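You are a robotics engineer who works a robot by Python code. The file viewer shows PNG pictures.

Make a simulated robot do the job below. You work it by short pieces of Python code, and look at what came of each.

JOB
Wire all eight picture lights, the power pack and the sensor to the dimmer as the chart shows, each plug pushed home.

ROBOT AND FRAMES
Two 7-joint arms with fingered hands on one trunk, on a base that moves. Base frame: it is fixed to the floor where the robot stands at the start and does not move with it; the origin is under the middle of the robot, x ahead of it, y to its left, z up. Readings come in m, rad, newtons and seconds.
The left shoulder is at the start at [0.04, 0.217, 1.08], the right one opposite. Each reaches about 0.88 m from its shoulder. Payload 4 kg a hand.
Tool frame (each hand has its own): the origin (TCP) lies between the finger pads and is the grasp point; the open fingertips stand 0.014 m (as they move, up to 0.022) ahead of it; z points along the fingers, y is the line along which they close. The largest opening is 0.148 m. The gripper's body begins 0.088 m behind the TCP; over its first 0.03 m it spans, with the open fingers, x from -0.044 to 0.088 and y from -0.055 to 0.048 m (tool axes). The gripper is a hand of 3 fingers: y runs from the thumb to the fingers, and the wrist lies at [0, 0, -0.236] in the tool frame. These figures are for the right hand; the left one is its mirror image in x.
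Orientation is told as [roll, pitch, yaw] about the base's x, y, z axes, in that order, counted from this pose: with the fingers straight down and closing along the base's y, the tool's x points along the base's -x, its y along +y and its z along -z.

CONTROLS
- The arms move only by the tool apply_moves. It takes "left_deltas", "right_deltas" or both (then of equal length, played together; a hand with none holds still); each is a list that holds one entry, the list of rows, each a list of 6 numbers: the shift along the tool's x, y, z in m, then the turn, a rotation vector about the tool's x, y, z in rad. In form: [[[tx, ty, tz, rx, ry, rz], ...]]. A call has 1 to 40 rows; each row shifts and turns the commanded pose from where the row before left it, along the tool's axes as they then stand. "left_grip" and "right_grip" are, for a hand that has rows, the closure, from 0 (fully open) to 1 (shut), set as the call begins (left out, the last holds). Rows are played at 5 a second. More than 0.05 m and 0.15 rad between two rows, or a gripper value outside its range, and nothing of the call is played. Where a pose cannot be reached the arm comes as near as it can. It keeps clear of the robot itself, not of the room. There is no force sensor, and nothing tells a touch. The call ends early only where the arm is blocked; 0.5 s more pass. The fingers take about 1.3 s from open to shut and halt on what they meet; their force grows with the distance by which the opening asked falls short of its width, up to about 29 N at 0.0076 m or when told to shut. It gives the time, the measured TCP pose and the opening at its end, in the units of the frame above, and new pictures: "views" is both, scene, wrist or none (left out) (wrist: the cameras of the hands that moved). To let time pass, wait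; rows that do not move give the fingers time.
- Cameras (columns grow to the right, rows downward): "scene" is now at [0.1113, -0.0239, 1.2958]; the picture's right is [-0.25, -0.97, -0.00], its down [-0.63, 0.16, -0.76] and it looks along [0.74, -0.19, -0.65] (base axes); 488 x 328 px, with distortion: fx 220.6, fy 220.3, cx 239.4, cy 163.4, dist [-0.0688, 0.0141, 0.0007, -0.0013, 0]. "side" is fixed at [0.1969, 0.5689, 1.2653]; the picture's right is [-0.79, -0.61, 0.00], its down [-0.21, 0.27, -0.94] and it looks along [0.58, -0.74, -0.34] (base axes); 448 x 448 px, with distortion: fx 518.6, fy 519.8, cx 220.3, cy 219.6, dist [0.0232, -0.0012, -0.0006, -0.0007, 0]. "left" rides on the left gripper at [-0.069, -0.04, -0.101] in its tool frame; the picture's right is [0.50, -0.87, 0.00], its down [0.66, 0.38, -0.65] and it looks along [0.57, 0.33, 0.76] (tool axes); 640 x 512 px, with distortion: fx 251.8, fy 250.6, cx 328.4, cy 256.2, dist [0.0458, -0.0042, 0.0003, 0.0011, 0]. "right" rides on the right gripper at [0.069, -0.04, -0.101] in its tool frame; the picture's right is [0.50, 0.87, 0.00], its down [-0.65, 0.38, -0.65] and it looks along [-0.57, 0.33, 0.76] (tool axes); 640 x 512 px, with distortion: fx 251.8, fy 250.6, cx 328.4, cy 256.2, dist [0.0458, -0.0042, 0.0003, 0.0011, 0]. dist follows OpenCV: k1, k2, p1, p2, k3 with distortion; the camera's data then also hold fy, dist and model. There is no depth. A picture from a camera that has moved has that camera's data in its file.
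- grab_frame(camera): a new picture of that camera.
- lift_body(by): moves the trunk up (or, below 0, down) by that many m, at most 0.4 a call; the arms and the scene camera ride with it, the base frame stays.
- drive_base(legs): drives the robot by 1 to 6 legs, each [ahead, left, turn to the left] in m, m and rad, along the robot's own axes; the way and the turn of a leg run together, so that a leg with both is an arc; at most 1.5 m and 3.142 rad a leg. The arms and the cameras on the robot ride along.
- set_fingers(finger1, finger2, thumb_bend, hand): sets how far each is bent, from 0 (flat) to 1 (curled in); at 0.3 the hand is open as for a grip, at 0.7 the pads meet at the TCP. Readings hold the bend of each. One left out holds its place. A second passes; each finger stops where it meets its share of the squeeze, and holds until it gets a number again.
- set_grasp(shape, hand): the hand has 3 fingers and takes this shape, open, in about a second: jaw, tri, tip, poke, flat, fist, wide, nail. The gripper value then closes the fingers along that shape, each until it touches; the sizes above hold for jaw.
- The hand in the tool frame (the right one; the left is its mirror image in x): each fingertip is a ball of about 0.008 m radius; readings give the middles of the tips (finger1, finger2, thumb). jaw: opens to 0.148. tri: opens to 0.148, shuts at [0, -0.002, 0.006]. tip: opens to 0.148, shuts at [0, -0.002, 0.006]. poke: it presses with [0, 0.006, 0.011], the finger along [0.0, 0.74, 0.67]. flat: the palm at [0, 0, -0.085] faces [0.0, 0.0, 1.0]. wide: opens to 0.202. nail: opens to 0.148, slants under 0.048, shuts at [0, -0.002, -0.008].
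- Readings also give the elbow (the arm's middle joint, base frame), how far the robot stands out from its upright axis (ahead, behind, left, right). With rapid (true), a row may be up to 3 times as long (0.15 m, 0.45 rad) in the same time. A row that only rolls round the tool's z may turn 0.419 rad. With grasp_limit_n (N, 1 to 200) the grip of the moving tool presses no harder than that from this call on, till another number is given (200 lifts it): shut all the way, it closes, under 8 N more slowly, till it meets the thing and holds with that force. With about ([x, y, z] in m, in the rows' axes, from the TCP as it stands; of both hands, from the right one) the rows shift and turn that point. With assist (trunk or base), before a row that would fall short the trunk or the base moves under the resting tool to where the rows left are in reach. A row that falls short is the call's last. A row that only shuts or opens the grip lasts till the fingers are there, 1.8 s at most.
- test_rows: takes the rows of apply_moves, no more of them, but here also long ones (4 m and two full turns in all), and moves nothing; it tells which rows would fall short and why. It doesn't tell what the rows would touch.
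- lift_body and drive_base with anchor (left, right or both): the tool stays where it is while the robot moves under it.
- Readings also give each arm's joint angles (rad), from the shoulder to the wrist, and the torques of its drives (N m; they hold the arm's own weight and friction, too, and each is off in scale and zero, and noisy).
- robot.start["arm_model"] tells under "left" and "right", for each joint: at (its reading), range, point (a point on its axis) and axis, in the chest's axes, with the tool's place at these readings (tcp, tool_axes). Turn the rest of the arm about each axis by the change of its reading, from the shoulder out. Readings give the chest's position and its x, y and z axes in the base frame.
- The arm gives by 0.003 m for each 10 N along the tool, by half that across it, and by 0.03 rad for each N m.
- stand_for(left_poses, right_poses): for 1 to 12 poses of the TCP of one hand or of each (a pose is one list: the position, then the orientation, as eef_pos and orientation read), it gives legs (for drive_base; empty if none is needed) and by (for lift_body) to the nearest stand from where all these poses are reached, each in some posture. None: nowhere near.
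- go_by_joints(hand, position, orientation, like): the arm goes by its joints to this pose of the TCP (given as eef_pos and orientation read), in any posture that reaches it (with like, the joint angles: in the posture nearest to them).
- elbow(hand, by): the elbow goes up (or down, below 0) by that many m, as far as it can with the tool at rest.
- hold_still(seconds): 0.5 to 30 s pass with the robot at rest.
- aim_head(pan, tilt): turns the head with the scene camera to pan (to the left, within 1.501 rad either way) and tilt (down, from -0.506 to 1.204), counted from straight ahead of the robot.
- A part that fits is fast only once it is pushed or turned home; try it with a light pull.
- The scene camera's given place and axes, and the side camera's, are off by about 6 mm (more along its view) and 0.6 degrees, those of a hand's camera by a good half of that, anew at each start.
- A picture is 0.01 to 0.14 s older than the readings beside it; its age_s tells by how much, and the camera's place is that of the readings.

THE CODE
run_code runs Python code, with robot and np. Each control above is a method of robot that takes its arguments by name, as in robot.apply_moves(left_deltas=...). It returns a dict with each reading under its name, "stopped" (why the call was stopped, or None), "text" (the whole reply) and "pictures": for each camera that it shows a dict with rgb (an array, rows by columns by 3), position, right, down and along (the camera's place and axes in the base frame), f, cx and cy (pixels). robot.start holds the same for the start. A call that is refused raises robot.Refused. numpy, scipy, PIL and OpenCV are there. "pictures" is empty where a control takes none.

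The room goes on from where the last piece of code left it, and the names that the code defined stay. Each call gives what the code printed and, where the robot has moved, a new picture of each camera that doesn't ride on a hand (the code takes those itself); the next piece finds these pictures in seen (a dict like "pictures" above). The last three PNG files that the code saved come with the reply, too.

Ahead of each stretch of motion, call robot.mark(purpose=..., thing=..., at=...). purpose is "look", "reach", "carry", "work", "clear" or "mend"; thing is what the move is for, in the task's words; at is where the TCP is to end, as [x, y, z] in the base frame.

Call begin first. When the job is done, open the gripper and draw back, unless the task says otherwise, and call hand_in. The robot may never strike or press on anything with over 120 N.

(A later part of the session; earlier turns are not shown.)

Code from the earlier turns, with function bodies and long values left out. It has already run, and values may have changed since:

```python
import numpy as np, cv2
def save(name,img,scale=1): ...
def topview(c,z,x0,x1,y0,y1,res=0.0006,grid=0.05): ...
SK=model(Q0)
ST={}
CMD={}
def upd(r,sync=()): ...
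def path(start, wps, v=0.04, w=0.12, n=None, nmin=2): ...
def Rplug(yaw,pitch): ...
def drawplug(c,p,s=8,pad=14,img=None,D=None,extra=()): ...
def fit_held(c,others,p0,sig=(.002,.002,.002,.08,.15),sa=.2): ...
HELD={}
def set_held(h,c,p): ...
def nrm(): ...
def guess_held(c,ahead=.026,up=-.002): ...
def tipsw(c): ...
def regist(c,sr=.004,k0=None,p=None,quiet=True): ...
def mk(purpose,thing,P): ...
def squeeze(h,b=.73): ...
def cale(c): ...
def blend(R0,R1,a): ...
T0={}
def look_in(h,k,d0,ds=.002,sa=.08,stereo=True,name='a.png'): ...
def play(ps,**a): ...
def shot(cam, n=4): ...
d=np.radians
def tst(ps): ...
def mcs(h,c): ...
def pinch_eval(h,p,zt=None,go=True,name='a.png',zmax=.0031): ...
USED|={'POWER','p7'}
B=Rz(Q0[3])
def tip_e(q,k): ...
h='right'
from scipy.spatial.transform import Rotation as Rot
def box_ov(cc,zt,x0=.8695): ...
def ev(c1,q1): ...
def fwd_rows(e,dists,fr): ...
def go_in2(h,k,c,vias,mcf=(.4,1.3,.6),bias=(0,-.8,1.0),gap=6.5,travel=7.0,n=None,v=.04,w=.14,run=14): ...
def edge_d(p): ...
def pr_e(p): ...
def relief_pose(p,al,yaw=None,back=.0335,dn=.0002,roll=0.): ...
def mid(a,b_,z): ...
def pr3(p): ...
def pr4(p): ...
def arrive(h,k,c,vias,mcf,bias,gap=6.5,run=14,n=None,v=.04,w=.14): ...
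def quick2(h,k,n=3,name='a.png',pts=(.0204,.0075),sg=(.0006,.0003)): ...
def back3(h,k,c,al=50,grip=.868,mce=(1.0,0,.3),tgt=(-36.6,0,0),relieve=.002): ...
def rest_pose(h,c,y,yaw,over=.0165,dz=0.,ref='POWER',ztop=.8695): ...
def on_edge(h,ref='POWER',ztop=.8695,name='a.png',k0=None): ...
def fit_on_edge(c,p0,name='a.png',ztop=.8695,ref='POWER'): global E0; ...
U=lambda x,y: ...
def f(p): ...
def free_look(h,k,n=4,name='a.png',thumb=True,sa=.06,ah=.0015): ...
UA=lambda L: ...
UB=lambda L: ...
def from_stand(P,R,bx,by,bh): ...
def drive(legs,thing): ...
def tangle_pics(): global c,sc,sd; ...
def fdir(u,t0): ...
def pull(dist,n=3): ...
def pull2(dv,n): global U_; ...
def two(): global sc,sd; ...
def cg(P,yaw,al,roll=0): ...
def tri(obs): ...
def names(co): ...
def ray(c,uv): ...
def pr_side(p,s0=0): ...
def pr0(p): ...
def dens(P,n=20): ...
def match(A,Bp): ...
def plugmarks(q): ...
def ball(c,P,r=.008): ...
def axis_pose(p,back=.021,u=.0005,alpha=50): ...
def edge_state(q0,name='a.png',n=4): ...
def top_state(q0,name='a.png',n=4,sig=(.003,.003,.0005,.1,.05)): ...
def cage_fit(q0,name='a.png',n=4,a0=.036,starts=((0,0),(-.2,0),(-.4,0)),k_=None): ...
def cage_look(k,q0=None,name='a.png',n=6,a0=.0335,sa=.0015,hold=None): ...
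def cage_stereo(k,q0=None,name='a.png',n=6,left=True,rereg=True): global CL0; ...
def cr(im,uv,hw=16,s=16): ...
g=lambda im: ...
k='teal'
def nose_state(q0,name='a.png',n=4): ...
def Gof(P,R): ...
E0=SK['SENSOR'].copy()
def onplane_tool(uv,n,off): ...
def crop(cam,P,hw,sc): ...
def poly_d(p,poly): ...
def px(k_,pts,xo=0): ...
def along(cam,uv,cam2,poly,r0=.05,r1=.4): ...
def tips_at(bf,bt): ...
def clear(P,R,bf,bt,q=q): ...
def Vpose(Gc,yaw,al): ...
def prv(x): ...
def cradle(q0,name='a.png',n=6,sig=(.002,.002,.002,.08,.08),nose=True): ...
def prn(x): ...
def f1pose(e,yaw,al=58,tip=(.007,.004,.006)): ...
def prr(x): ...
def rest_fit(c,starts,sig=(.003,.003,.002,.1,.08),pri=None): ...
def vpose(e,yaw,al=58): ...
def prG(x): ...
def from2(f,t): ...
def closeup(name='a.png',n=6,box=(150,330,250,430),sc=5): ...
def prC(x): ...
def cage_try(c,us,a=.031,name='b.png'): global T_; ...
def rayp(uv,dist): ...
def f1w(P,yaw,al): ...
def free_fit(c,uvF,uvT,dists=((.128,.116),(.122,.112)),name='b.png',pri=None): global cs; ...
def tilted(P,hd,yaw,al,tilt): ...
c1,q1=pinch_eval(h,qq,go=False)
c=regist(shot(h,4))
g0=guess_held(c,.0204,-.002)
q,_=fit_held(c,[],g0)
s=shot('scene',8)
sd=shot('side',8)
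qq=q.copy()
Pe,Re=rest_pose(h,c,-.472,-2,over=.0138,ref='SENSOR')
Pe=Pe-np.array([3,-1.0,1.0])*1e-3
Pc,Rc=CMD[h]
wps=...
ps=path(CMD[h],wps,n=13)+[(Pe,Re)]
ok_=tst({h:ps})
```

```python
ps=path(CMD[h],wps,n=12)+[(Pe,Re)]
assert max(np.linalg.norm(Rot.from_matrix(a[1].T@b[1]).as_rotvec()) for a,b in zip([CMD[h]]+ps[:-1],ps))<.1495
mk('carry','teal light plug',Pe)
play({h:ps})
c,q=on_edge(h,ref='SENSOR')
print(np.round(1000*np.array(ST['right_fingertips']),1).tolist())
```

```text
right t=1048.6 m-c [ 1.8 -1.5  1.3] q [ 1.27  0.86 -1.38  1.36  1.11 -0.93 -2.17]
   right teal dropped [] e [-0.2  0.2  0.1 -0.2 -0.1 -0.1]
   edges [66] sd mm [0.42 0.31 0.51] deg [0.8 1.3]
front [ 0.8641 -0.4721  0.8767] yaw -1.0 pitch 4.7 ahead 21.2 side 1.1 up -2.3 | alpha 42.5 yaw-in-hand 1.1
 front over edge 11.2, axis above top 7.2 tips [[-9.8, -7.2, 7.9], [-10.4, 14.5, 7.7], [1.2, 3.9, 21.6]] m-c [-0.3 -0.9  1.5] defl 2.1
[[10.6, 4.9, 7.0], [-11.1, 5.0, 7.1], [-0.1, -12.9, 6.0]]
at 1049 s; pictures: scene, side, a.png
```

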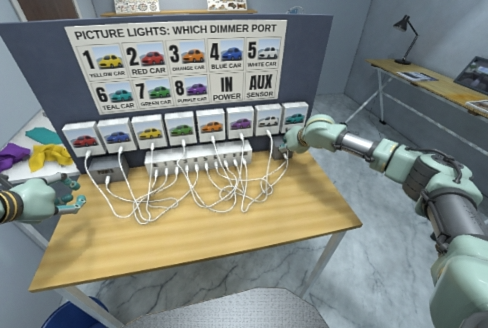

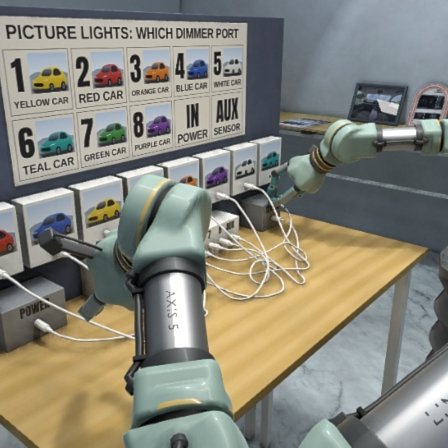

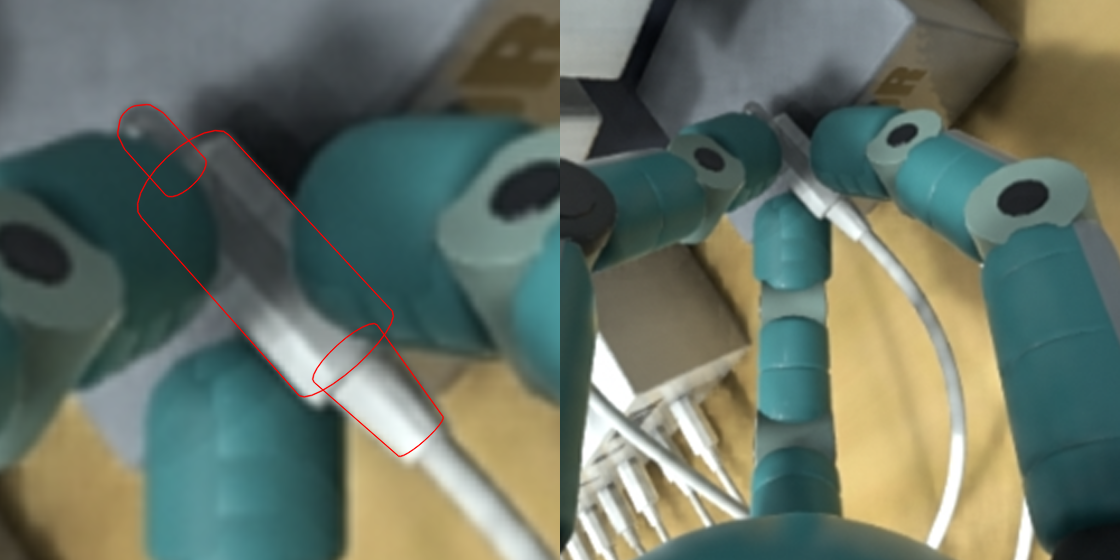

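```python
set_held(h,c,q)
Pc,Rc=CMD[h]
ps=[(Pc+B@np.array(v)*1e-3,Rc) for v in [(2,0,.6),(4.4,0,.2),(4.4,0,-.6)]]
mk('work','teal light plug',ps[-1][0])
play({h:ps})
r=upd(robot.set_fingers(thumb_bend=.687,hand=h))
c,q=on_edge(h,ref='SENSOR')
print(np.round(1000*np.array(ST['right_fingertips']),1).tolist())
```

```text
right t=1049.4 m-c [ 0.6 -2.3  3.4] q [ 1.27  0.85 -1.38  1.34  1.12 -0.92 -2.18]
   right teal dropped [] e [-0.5  0.  -0.1  0.  -0.3 -0.2]
   edges [61] sd mm [0.42 0.32 0.59] deg [0.8 1.4]
front [ 0.8686 -0.4727  0.8761] yaw -1.3 pitch 3.4 ahead 20.8 side 0.9 up -2.2 | alpha 43.7 yaw-in-hand 1.2
 front over edge 15.7, axis above top 6.6 tips [[-4.9, -7.8, 7.7], [-5.4, 13.9, 7.5], [5.4, 3.5, 19.9]] m-c [-0.  -1.5  1.6] defl 2.6
[[10.6, 4.9, 7.0], [-11.1, 5.0, 7.1], [-0.4, -11.3, 6.4]]
at 1050 s; pictures: scene, side, a.png
```

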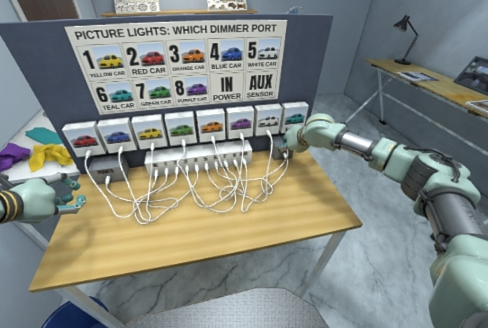

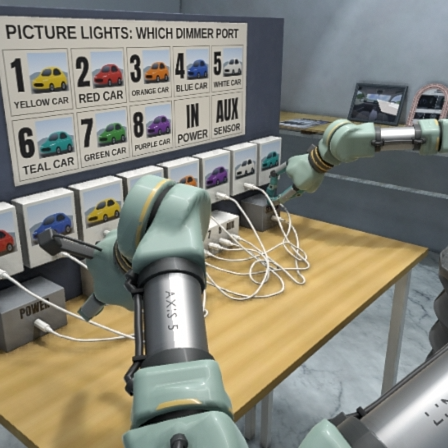

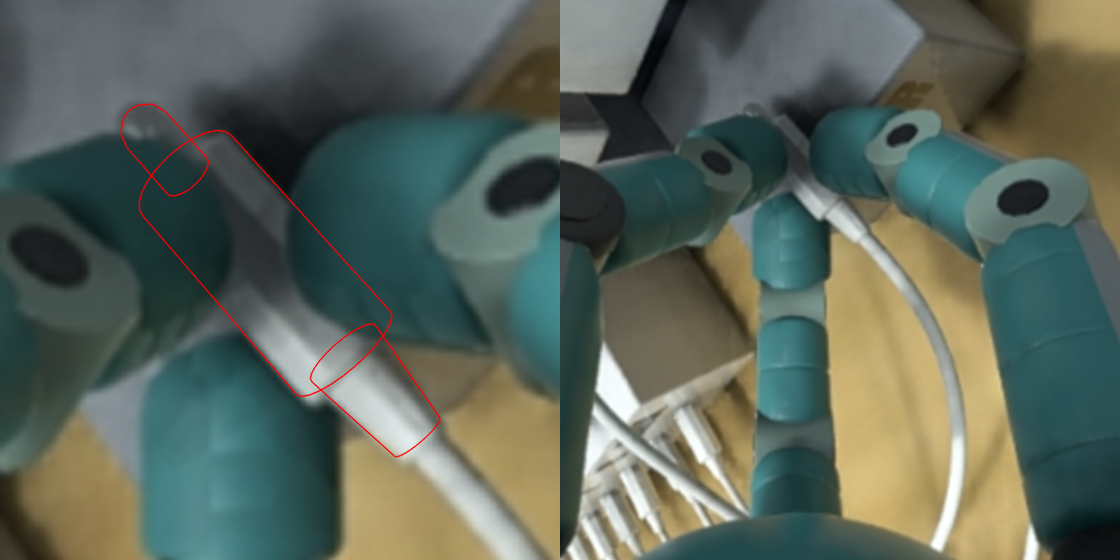

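```python
qq=q.copy()
Pc,Rc=CMD[h]
ps=[(Pc+B@np.array(v)*1e-3,Rc) for v in [(-.8,0,-2),(-1.3,0,-3.6)]]
play({h:ps})
c,q=edge_state(qq,name='b.png')
squeeze(h,.669)
c,q=edge_state(q)
```

```text
right t=1050.8 m-c [ 1.9 -2.   4.8] q [ 1.26  0.85 -1.38  1.34  1.12 -0.92 -2.18]
   right teal dropped [] e [-0.3 -1.3 -0.8  0.8 -0.3  0. ]
   edges [62] sd mm [0.45 0.36 0.59] deg [1.3 2.1]
front [ 0.8696 -0.472   0.8755] yaw -0.7 pitch 3.8 over 16.7 ahead 22.5 side 0.0 up -2.9 | alpha 43.6 yaw-in-hand 0.7 [[-23.1, -11.2, 3.0], [-21.9, 11.2, 2.8], [-11.1, 0.7, 13.9]] m-c [-0.1 -0.   4.2]
   tips [[12.3, 3.4, 4.9], [-13.1, 1.5, 5.1], [-0.1, -15.5, 6.5]]
   right teal dropped [] e [ 0.5 -0.6 -0.2  0.4  0.2  0.3]
   edges [75] sd mm [0.34 0.35 0.52] deg [1.1 1.5]
front [ 0.8676 -0.4746  0.8751] yaw -9.2 pitch -2.3 over 14.7 ahead 19.8 side 0.1 up 0.8 | alpha 49.4 yaw-in-hand 9.1 [[-18.4, -12.6, -1.4], [-21.1, 12.7, -0.3], [-7.1, 1.9, 11.8]] m-c [ 1.6 -0.7  0.6]
at 1052 s; pictures: scene, side, b.png, a.png
```

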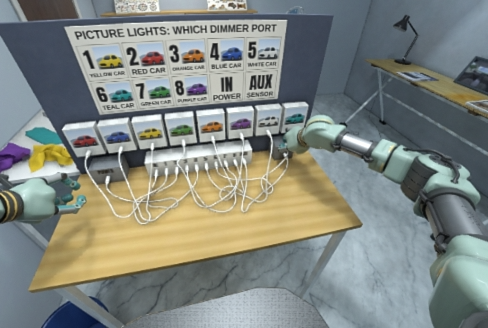

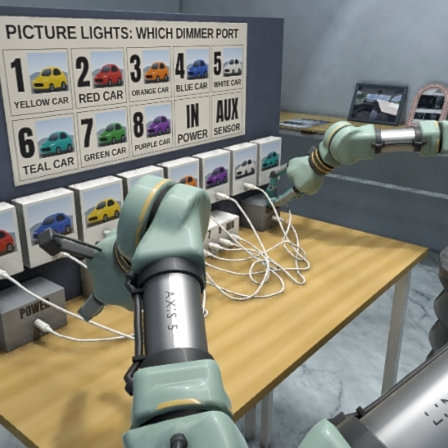

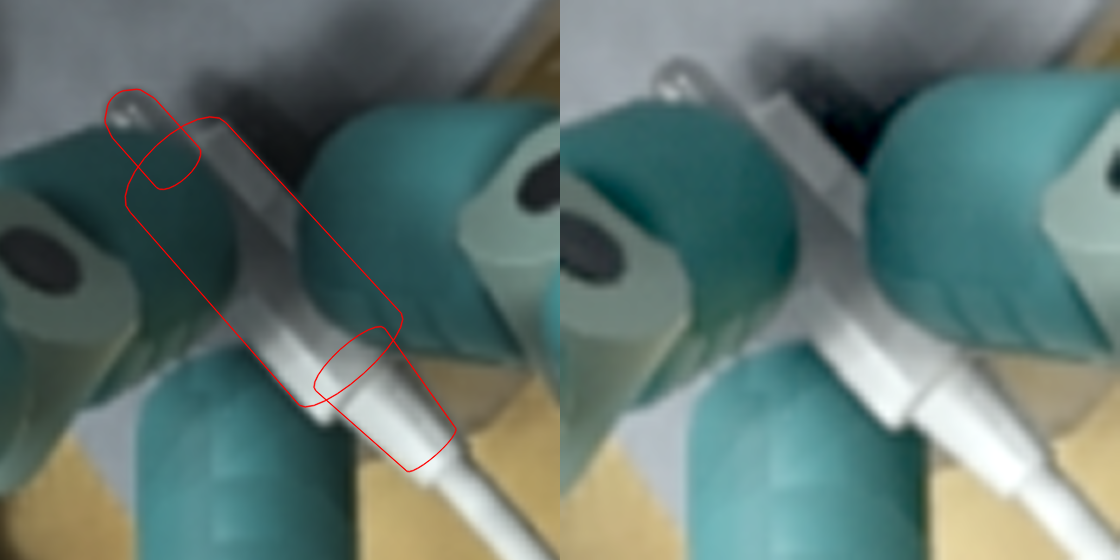

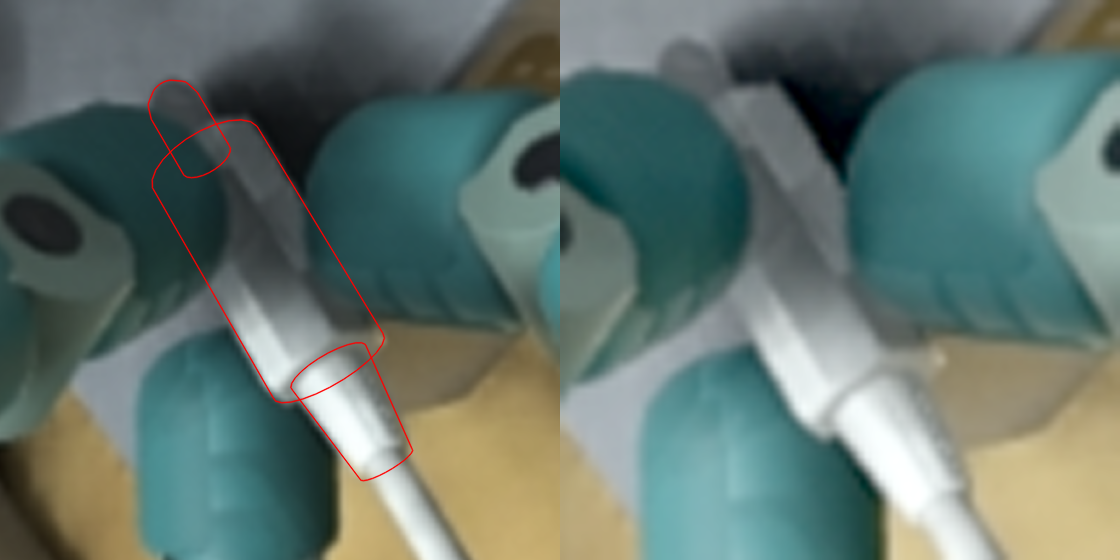

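```python
squeeze(h,.73)
c,q=edge_state(q)
print(np.round((tipsw(c)-E0)@B*1e3,1).tolist())
```

```text
tips [[11.6, 4.6, 8.0], [-12.3, 5.0, 7.1], [-0.2, -11.2, 9.1]]
   right teal dropped [] e [-0.5  0.5  0.2 -0.4 -0.3 -0.3]
   edges [52] sd mm [0.42 0.63 0.66] deg [1.6 2.5]
front [ 0.8658 -0.474   0.8752] yaw -5.7 pitch 0.5 over 13.0 ahead 20.2 side -0.8 up -0.4 | alpha 46.9 yaw-in-hand 5.6 [[-18.6, -12.6, 0.3], [-21.8, 11.1, 0.5], [-8.2, 0.3, 11.0]] m-c [-1.  -3.5  3.9]
[[-6.5, -10.3, 5.9], [-8.0, 13.6, 6.0], [4.7, 1.8, 16.7]]
at 1054 s; pictures: scene, side, a.png
```

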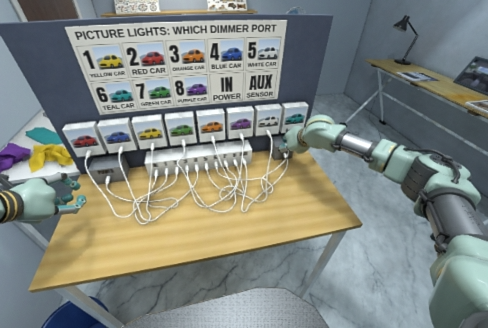

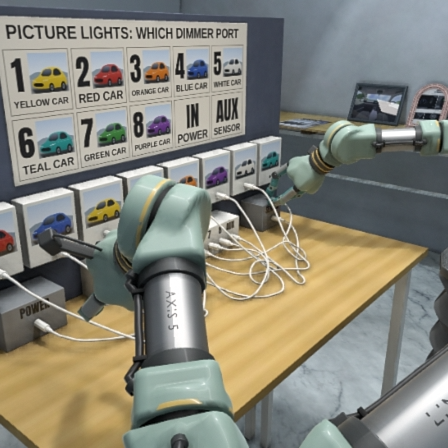

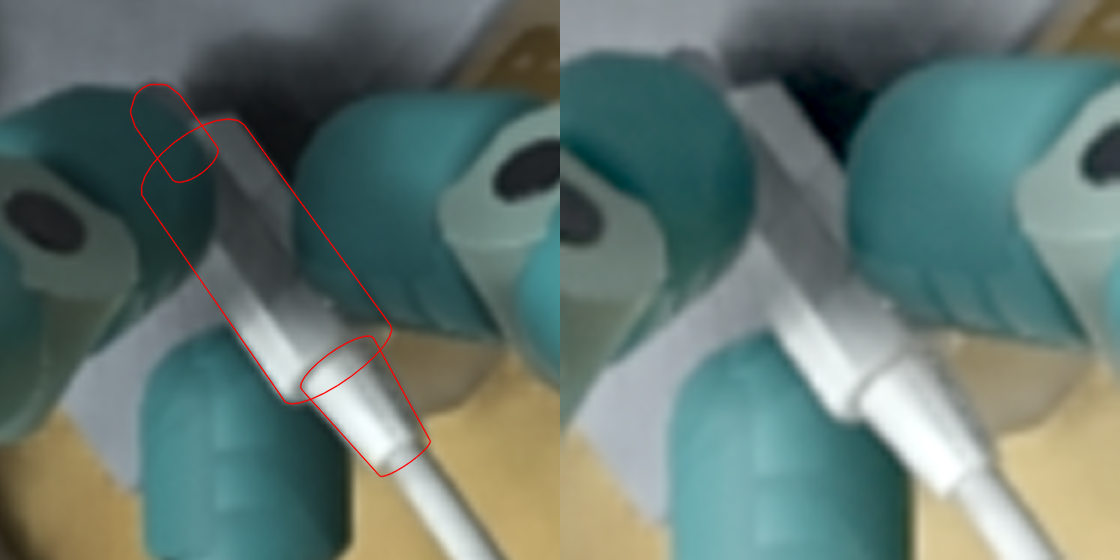

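```python
qq=q.copy()
r=upd(robot.set_fingers(thumb_bend=.672,hand=h)); print(np.round(1000*np.array(ST['right_fingertips']),1).tolist())
c,q=edge_state(qq,n=8)
print(np.round((tipsw(c)-E0)@B*1e3,1).tolist())
```

```text
[[11.0, 3.9, 7.2], [-12.9, 2.8, 5.4], [0.2, -18.7, 9.8]]
   right teal dropped [] e [-0.2 -0.6 -0.4  0.5 -0.2  0. ]
   edges [66] sd mm [0.41 0.47 0.64] deg [1.6 2.4]
front [ 0.8666 -0.4743  0.8751] yaw -4.9 pitch 0.1 over 13.7 ahead 20.0 side 0.7 up -0.3 | alpha 47.1 yaw-in-hand 4.7 [[-18.8, -11.2, -0.6], [-21.3, 12.6, 1.3], [-2.4, 1.0, 14.1]] m-c [-0.5 -2.   1.8]
[[-5.7, -9.4, 4.9], [-6.8, 14.5, 6.8], [11.4, 1.8, 19.7]]
at 1055 s; pictures: scene, side, a.png
```

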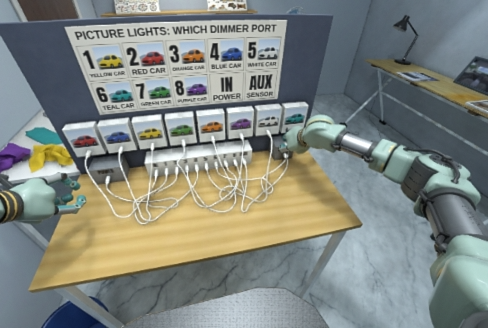

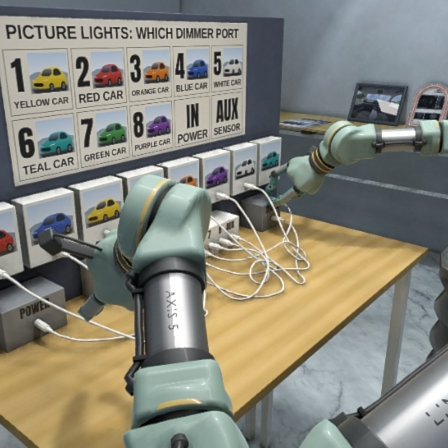

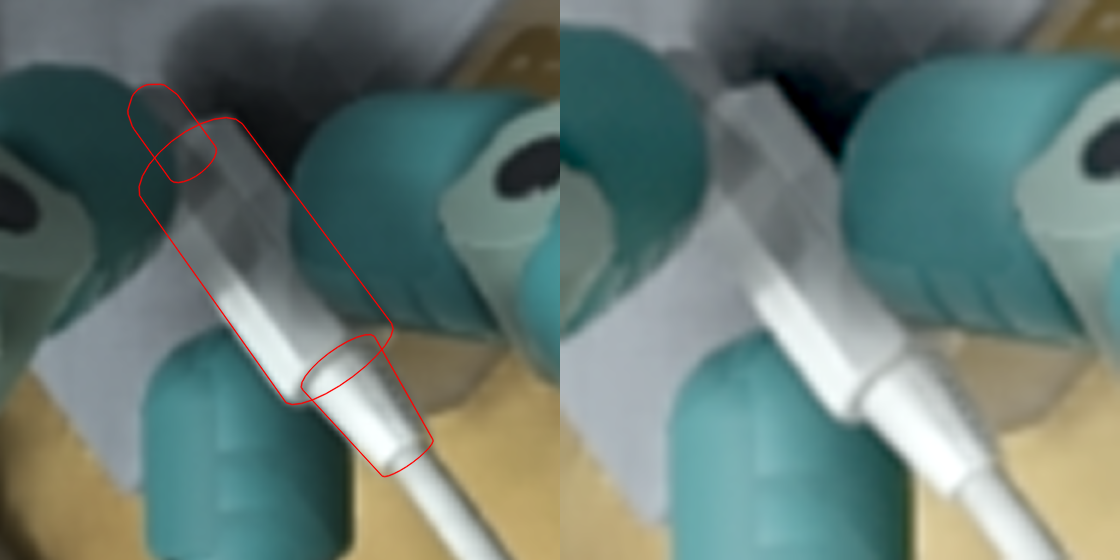

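```python
qq=q.copy(); set_held(h,c,q)
Pc,Rc=CMD[h]
ps=path(CMD[h],[(Pc+B@np.array([-.0005,-.003,.008]),Rc),(Pc+B@np.array([-.001,-.014,.02]),Rc)],n=4)
mk('carry','teal light plug',ps[-1][0])
play({h:ps})
print(np.round(1000*np.array(ST['right_fingertips']),1).tolist())
c,q=free_look(h,k,n=3,thumb=False,sa=.12)
print(np.round((tipsw(c)-q[:3])@Rplug(q[3],q[4])*1000,1).tolist())
```

```text
right t=1056.2 m-c [ 1.5 -1.5 -0.8] q [ 1.29  0.88 -1.38  1.35  1.18 -0.93 -2.23]
[[10.9, 5.9, 7.3], [-10.9, 3.3, 6.4], [0.2, -18.7, 9.8]]
   right teal dropped [] e [-0.5 -0.6 -0.4  0.5 -0.4 -0.1]
   edges [107] sd mm [0.29 0.26 0.45] deg [0.8 1.2]
   ahead 19.8 side 0.3 up -0.6 | alpha 46.4 yaw-in-hand 7.3 tip [-13.6  22.7 -30.2] rigid [-12.9  24.6 -29. ] yaw/pitch [-6.1  0.8] m-c [ 0.2 -1.1 -1.1] [-0.4  0.4 -0.5  0.  -0.4  0.1]
[[-18.9, -10.6, -0.7], [-20.6, 11.2, 1.8], [-1.7, 2.4, 15.4]]
at 1056 s; pictures: scene, side, a.png
```

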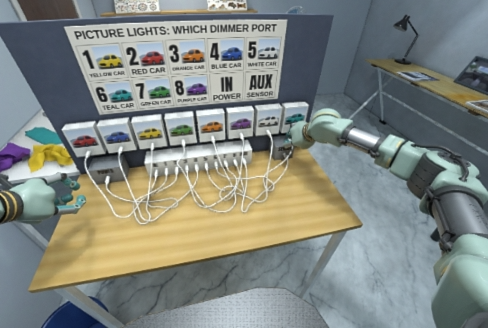

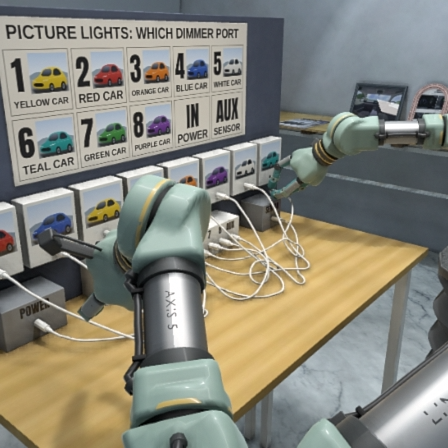

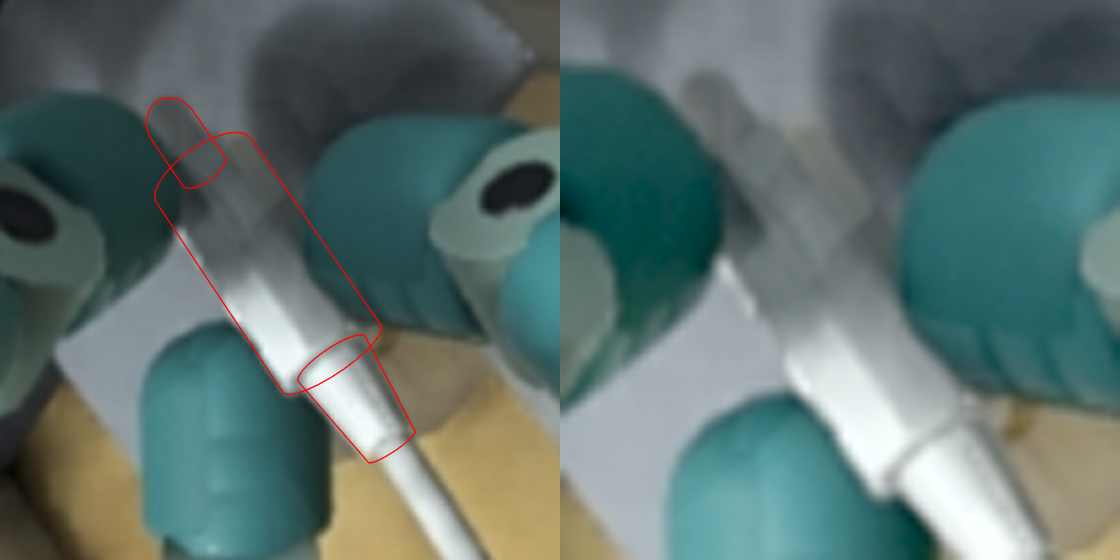

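```python
r=upd(robot.set_fingers(thumb_bend=.675,hand=h)); print(np.round(1000*np.array(ST['right_fingertips']),1).tolist())
c,q=free_look(h,k,n=3,thumb=False,sa=.1,name='b.png')
e_=(tipsw(c)-q[:3])@Rplug(q[3],q[4])*1000; print(np.round(e_,1).tolist())
USED.discard(k)
ps=arrive(h,k,c,[],mcf=(1,-1,-.8),bias=(0,-.2,.3),gap=7,run=7,n=5)
for P,R in ps: print(np.round((P+R@(HELD[h][0]+.0095*HELD[h][1])-SK[k])@B*1e3,1),end=' ')
print(tst({h:ps}))
```

```text
[[11.5, 7.7, 7.9], [-10.9, 3.3, 6.4], [0.5, -14.5, 5.4]]
   right teal dropped [] e [-0.5 -0.6 -0.4  0.5 -0.4 -0.1]
   edges [88] sd mm [0.32 0.27 0.47] deg [0.8 1.2]
   ahead 20.2 side 0.2 up 0.2 | alpha 45.6 yaw-in-hand 6.7 tip [-13.7  22.7 -29.9] rigid [-13.8  22.6 -30.2] yaw/pitch [-5.4  1.5] m-c [ 0.1 -1.2 -1.1] [0.1 0.6 0.2 0.  0.1 0.1]
[[-19.9, -11.1, -2.3], [-20.6, 11.4, 1.9], [-7.6, 1.4, 15.3]]
[-14.5  21.4 -25.8] [-14.5  15.8 -18.5] [-14.6   9.6 -10.5] [-14.7   4.   -3.2] [-14.7   1.2   0.4] [-11.4   1.2   0.4] [-8.8  1.2  0.4] 7 rows: every row is in reach
right fingertips at the last pose, as now bent (base frame): [[0.852, -0.524, 0.92], [0.851, -0.501, 0.924], [0.864, -0.511, 0.937]]
True
at 1057 s; pictures: scene, side, b.png
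```

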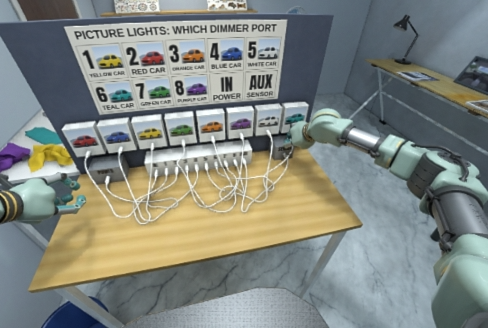

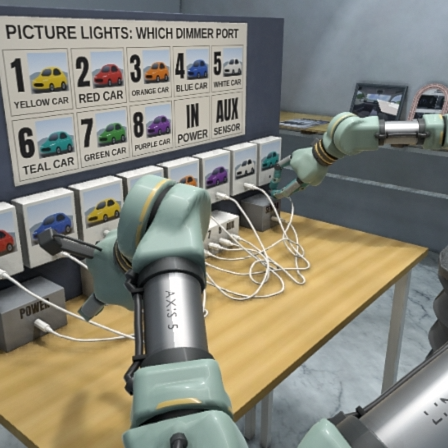

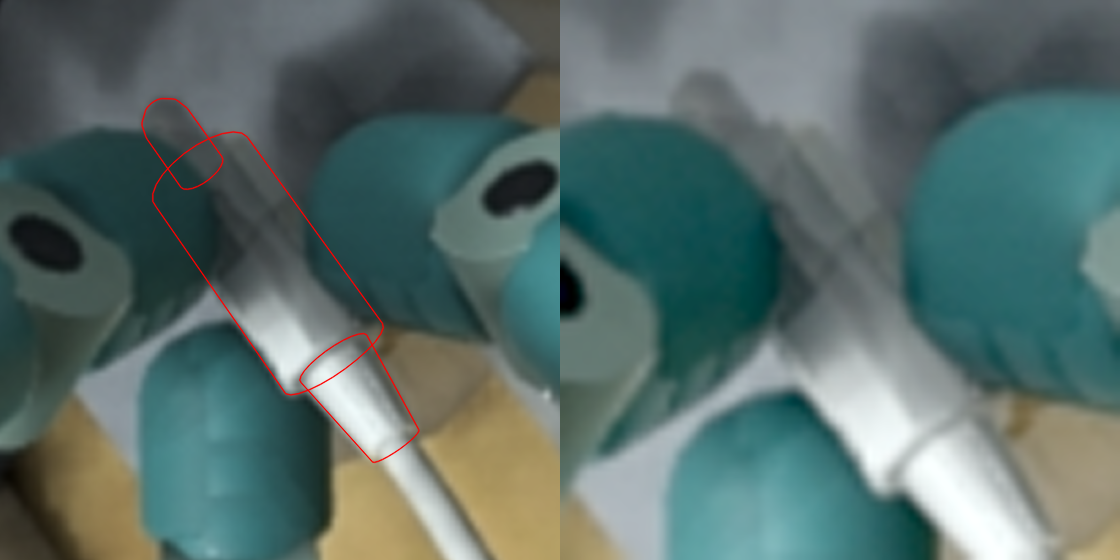

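```python
mk('carry','teal light plug',ps[-1][0])
play({h:ps})
print(np.round(1000*np.array(ST['right_fingertips']),1).tolist())
c,q=free_look(h,k,n=4,thumb=False,sa=.1)
print(np.round((tipsw(c)-q[:3])@Rplug(q[3],q[4])*1000,1).tolist())
```

```text
right t=1059.1 m-c [ 1.5 -1.9 -0.6] q [ 1.36  0.9  -1.36  1.23  1.45 -0.92 -2.58]
[[11.5, 7.7, 7.9], [-10.3, 2.9, 5.2], [0.5, -14.5, 5.4]]
   right teal dropped [] e [ 0.8 -2.  -0.2  1.   0.6  0.3]
   edges [99] sd mm [0.29 0.3  0.47] deg [0.8 1.1]
   ahead 20.4 side 0.3 up -0.2 | alpha 45.4 yaw-in-hand 6.9 tip [-7.4  0.1 -1. ] rigid [-7.3  0.7 -1.3] yaw/pitch [0.1 0.1] m-c [ 0.3  1.2 -1. ] [-0.1  0.4 -0.2  0.  -0.   0. ]
[[-19.8, -10.6, -2.5], [-21.0, 11.2, 2.9], [-7.4, 1.9, 15.1]]
at 1060 s; pictures: scene, side, a.png
```

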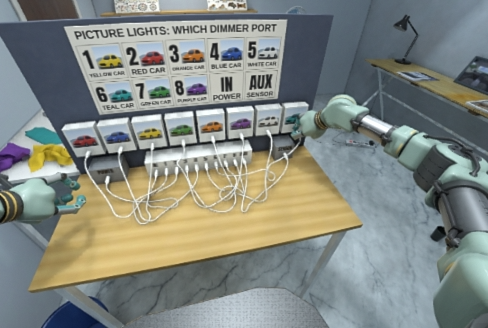

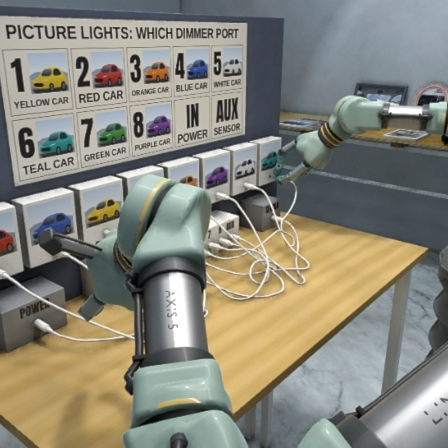

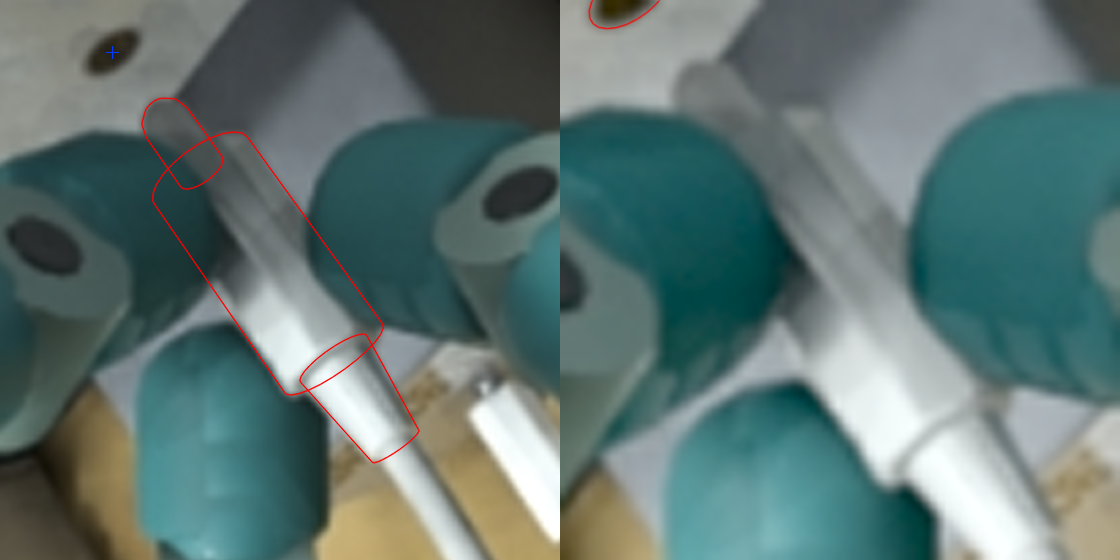

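```python
e=tip_e(q,k).copy(); e[2]-=.0003; g=-e[0]*1e3
T0[h]=np.array(ST[h+'_joint torques'])
ps=fwd_rows(e,[g*.35,g*.68,g*.97,g+1.8,g+3.7,g+5.5,g+6.8],[.6,1,1,1,1,1,1])
mk('work','teal light plug: enter the socket',ps[-1][0])
play({h:ps})
c,q,_=look_in(h,k,-.0048,stereo=False)
print(np.round(1000*np.array(ST['right_fingertips']),1).tolist(), np.round((tipsw(c)-SK[k])@B*1e3,1).tolist(),'m-c',np.round(mcs(h,c)@B*1e3,1))
save('b.png',c['rgb'],1.5)
```

```text
right t=1061.6 m-c [-0.9 -1.9 -0.6] q [ 1.36  0.86 -1.35  1.15  1.49 -0.92 -2.64]
   right  dropped [] e [0. 0. 0. 0. 0. 0.]
   edges [79] sd mm [0.3  0.29 0.41] deg [1.7 2.5]
   front vs teal: depth -5.3 side -0.1 up -0.7 | tip side -0.5 up -0.1 | yaw -3.0 pitch 3.0
  defl 3.9 ahead 19.8 side -0.8 up -2.4 | alpha 42.4 yaw-in-hand 9.9 F 3.8 thumb gap 3.9
[[11.0, 8.4, 7.6], [-10.3, 2.9, 5.2], [0.5, -14.5, 5.4]] [[-25.0, -10.6, -2.1], [-25.4, 10.8, 3.6], [-11.9, 1.5, 15.8]] m-c [-0.3 -1.  -1.4]
at 1062 s; pictures: scene, side, a.png, b.png
```

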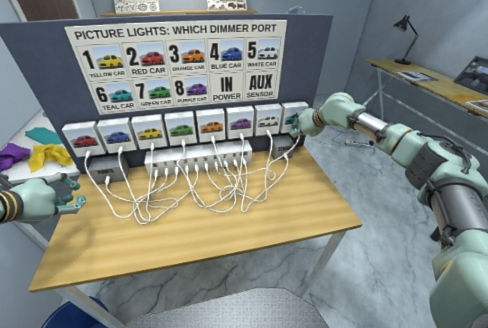

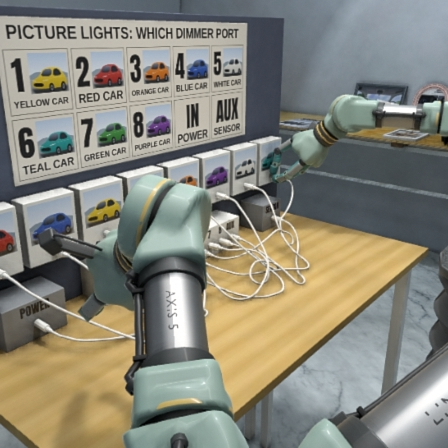

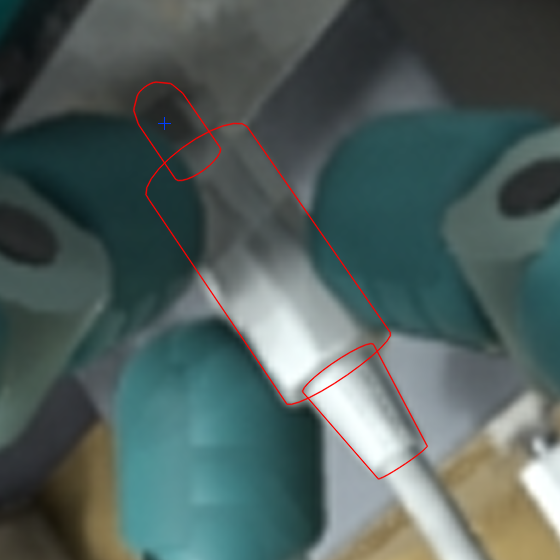

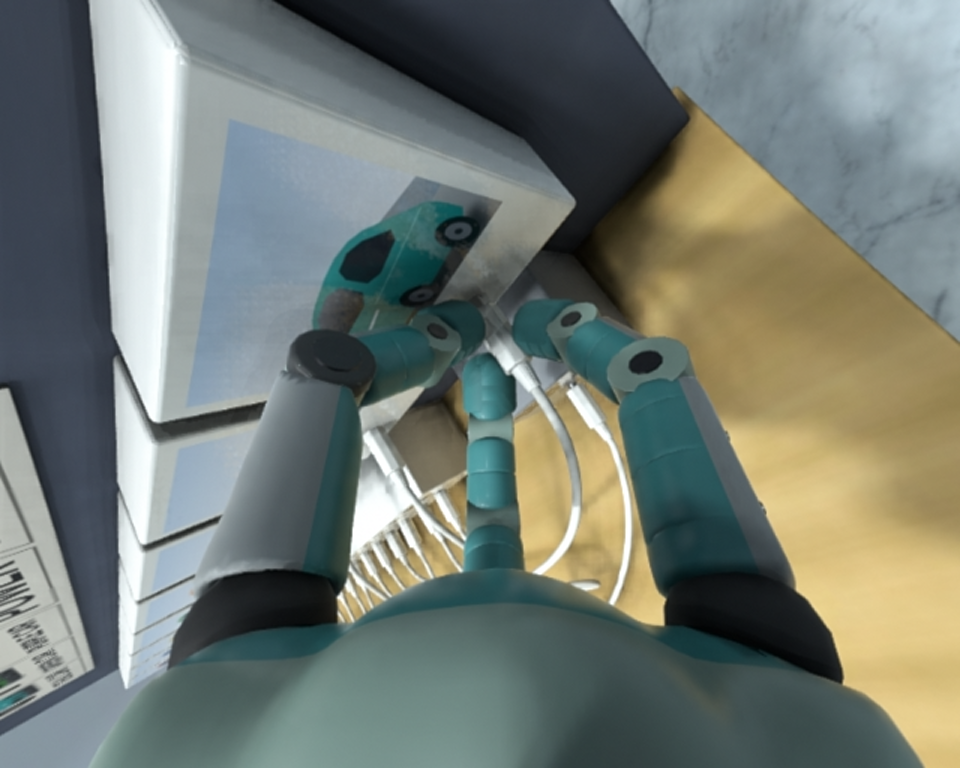

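```python
r=upd(robot.set_fingers(thumb_bend=.684,hand=h)); print(np.round(1000*np.array(ST['right_fingertips']),1).tolist())
Pc,Rc=CMD[h]
ps=[(Pc+B@np.array([a,-.1*a,0])*1e-3,Rc) for a in (1.5,3.5,5.5)]
mk('work','teal light plug: push home',SK[k]-.02*nrm())
play({h:ps})
c,q,_=look_in(h,k,-.003,ds=.003,stereo=False)
print(np.round(1000*np.array(ST['right_fingertips']),1).tolist(), np.round((tipsw(c)-SK[k])@B*1e3,1).tolist(),'m-c',np.round(mcs(h,c)@B*1e3,1))
save('b.png',cv2.resize((255*(c['rgb'][170:300,270:400]/255.)**.7).astype(np.uint8),None,fx=6,fy=6,interpolation=cv2.INTER_CUBIC))
```

```text
[[11.0, 8.4, 7.6], [-11.2, 2.9, 5.2], [0.4, -11.1, 6.2]]
  right t=1063.4 m-c [-2.3 -1.1  0.3] q [ 1.37  0.84 -1.35  1.11  1.5  -0.92 -2.67]
   right  dropped [] e [0. 0. 0. 0. 0. 0.]
   edges [60] sd mm [0.4  0.32 0.43] deg [2. 3.]
   front vs teal: depth -4.1 side -0.1 up 0.1 | tip side -0.3 up -0.2 | yaw -0.9 pitch -1.9
  defl 2.1 ahead 18.6 side 0.6 up 0.7 | alpha 47.2 yaw-in-hand 7.9 F 8.5 thumb gap 3.1
[[10.5, 10.0, 7.9], [-11.6, 4.5, 6.0], [-0.3, -10.9, 5.5]] [[-22.7, -10.3, -2.7], [-22.9, 12.0, 2.6], [-11.1, 2.0, 13.9]] m-c [-2.5 -0.5 -0.6]
at 1063 s; pictures: scene, side, a.png, b.png
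```

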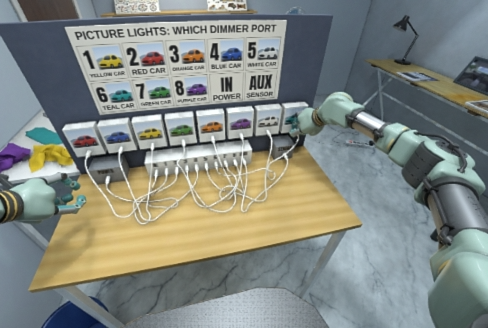

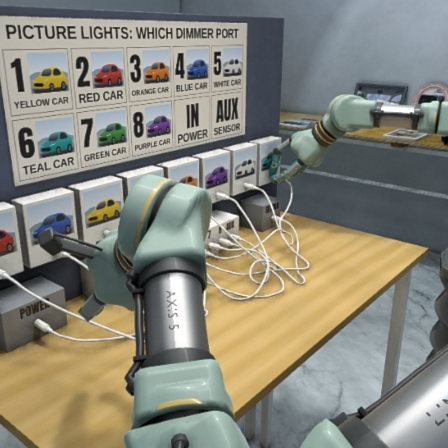

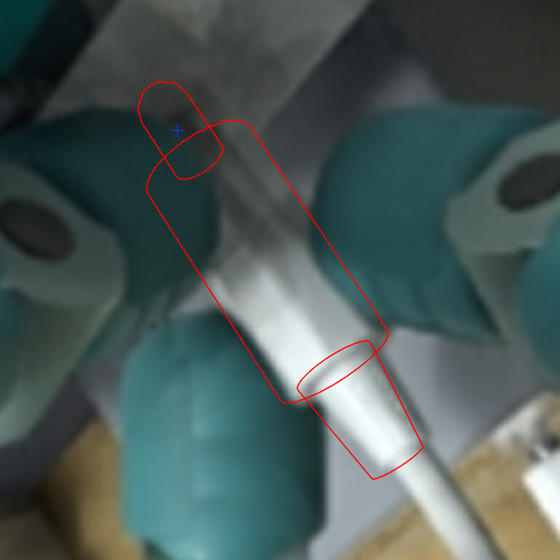

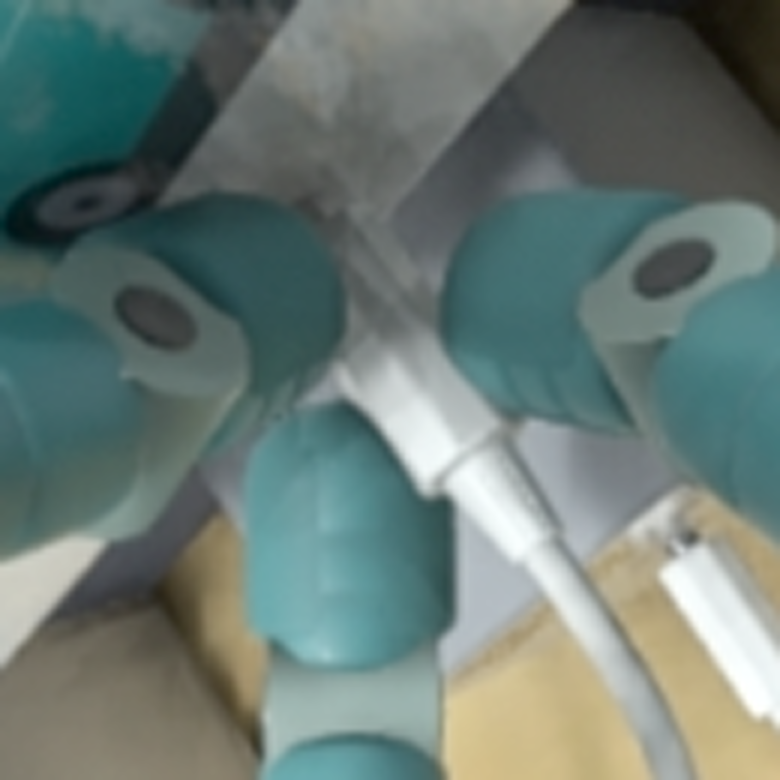

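```python
Pc,Rc=CMD[h]; tp=c['tips'][:2].mean(0); G0=Pc+Rc@tp
ps=[]
for a,pt in [(1.2,4),(3,8),(4.8,11)]:
    R=Rot.from_rotvec(-d(pt)*B[:,1]).as_matrix()@Rc
    ps.append((G0+B@np.array([a,-.1*a,0.1*a])*1e-3-R@tp,R))
print([round(np.degrees(np.arccos(-R[2,2])),1) for P,R in ps]); assert tst({h:ps})
play({h:ps})
c,q,_=look_in(h,k,-.002,ds=.003,stereo=False)
print(np.round(1000*np.array(ST['right_fingertips']),1).tolist(), np.round((tipsw(c)-SK[k])@B*1e3,1).tolist(),'m-c',np.round(mcs(h,c)@B*1e3,1))
save('b.png',cv2.resize((255*(c['rgb'][170:300,270:400]/255.)**.7).astype(np.uint8),None,fx=6,fy=6,interpolation=cv2.INTER_CUBIC))
```

```text
[np.float64(49.2), np.float64(53.2), np.float64(56.2)]
3 rows: every row is in reach
right fingertips at the last pose, as now bent (base frame): [[0.874, -0.525, 0.92], [0.873, -0.503, 0.925], [0.883, -0.513, 0.938]]
  right t=1064.4 m-c [-2.3 -2.  -0.6] q [ 1.29  0.9  -1.36  1.24  1.22 -0.66 -2.54]
   right  dropped [] e [0. 0. 0. 0. 0. 0.]
   edges [73] sd mm [0.41 0.27 0.38] deg [2.2 3.1]
   front vs teal: depth -0.9 side -0.9 up -0.7 | tip side -0.8 up -0.1 | yaw 0.3 pitch 3.6
  defl 2.4 ahead 18.0 side 0.6 up -0.4 | alpha 52.5 yaw-in-hand 6.7 F 11.5 thumb gap 2.0
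[[9.9, 10.8, 8.3], [-11.6, 4.5, 6.0], [-0.3, -10.9, 5.5]] [[-18.5, -11.2, -4.5], [-19.4, 10.4, 1.6], [-10.0, 0.5, 14.8]] m-c [-3.3 -1.6 -2.1]
at 1064 s; pictures: scene, side, a.png, b.png
```

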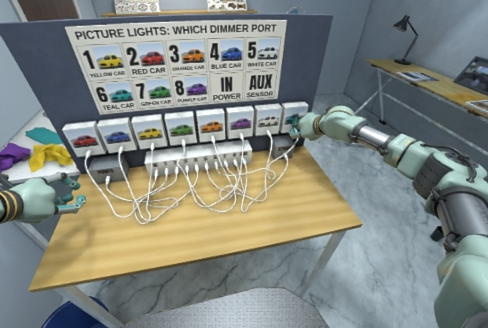

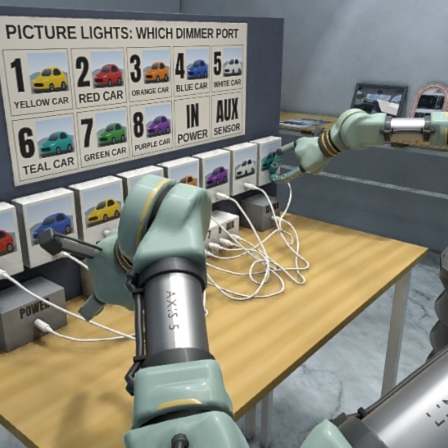

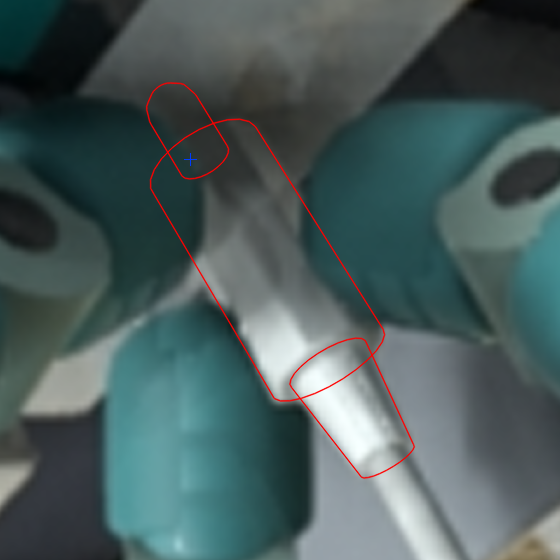

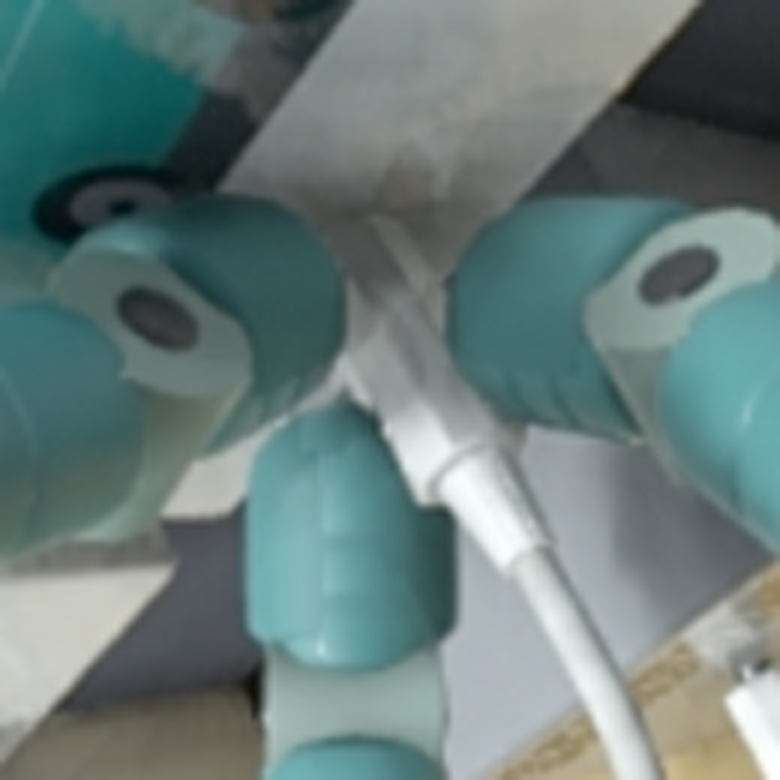

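```python
Pc,Rc=CMD[h]; tp=c['tips'][:2].mean(0); G0=Pc+Rc@tp
ps=[]
for a,pt in [(1.2,2),(2.6,4)]:
    R=Rot.from_rotvec(-d(pt)*B[:,1]).as_matrix()@Rc
    ps.append((G0+B@np.array([a,.15*a,0.4*a])*1e-3-R@tp,R))
play({h:ps})
c,q,_=look_in(h,k,-.0005,ds=.003,stereo=False)
print(np.round(1000*np.array(ST['right_fingertips']),1).tolist(), np.round((tipsw(c)-SK[k])@B*1e3,1).tolist(),'m-c',np.round(mcs(h,c)@B*1e3,1))
save('b.png',cv2.resize((255*(c['rgb'][170:300,270:400]/255.)**.7).astype(np.uint8),None,fx=6,fy=6,interpolation=cv2.INTER_CUBIC))
```

```text
right t=1065.3 m-c [-4.  -1.9 -0.8] q [ 1.25  0.92 -1.33  1.26  1.08 -0.59 -2.49]
   right  dropped [] e [0. 0. 0. 0. 0. 0.]
   edges [55] sd mm [0.6  0.32 0.4 ] deg [2.4 3.1]
   front vs teal: depth -0.3 side -0.1 up 0.0 | tip side -0.2 up -0.3 | yaw -0.5 pitch -2.1
  defl 2.8 ahead 16.7 side -0.1 up -0.4 | alpha 62.1 yaw-in-hand 7.2 F 14.8 thumb gap 0.8
[[9.5, 11.6, 7.8], [-12.0, 4.5, 6.4], [-0.3, -10.9, 5.5]] [[-16.8, -11.0, -2.0], [-17.1, 10.8, 4.2], [-8.8, 0.5, 18.3]] m-c [-3.6 -2.  -0.2]
at 1065 s; pictures: scene, side, a.png, b.png
```

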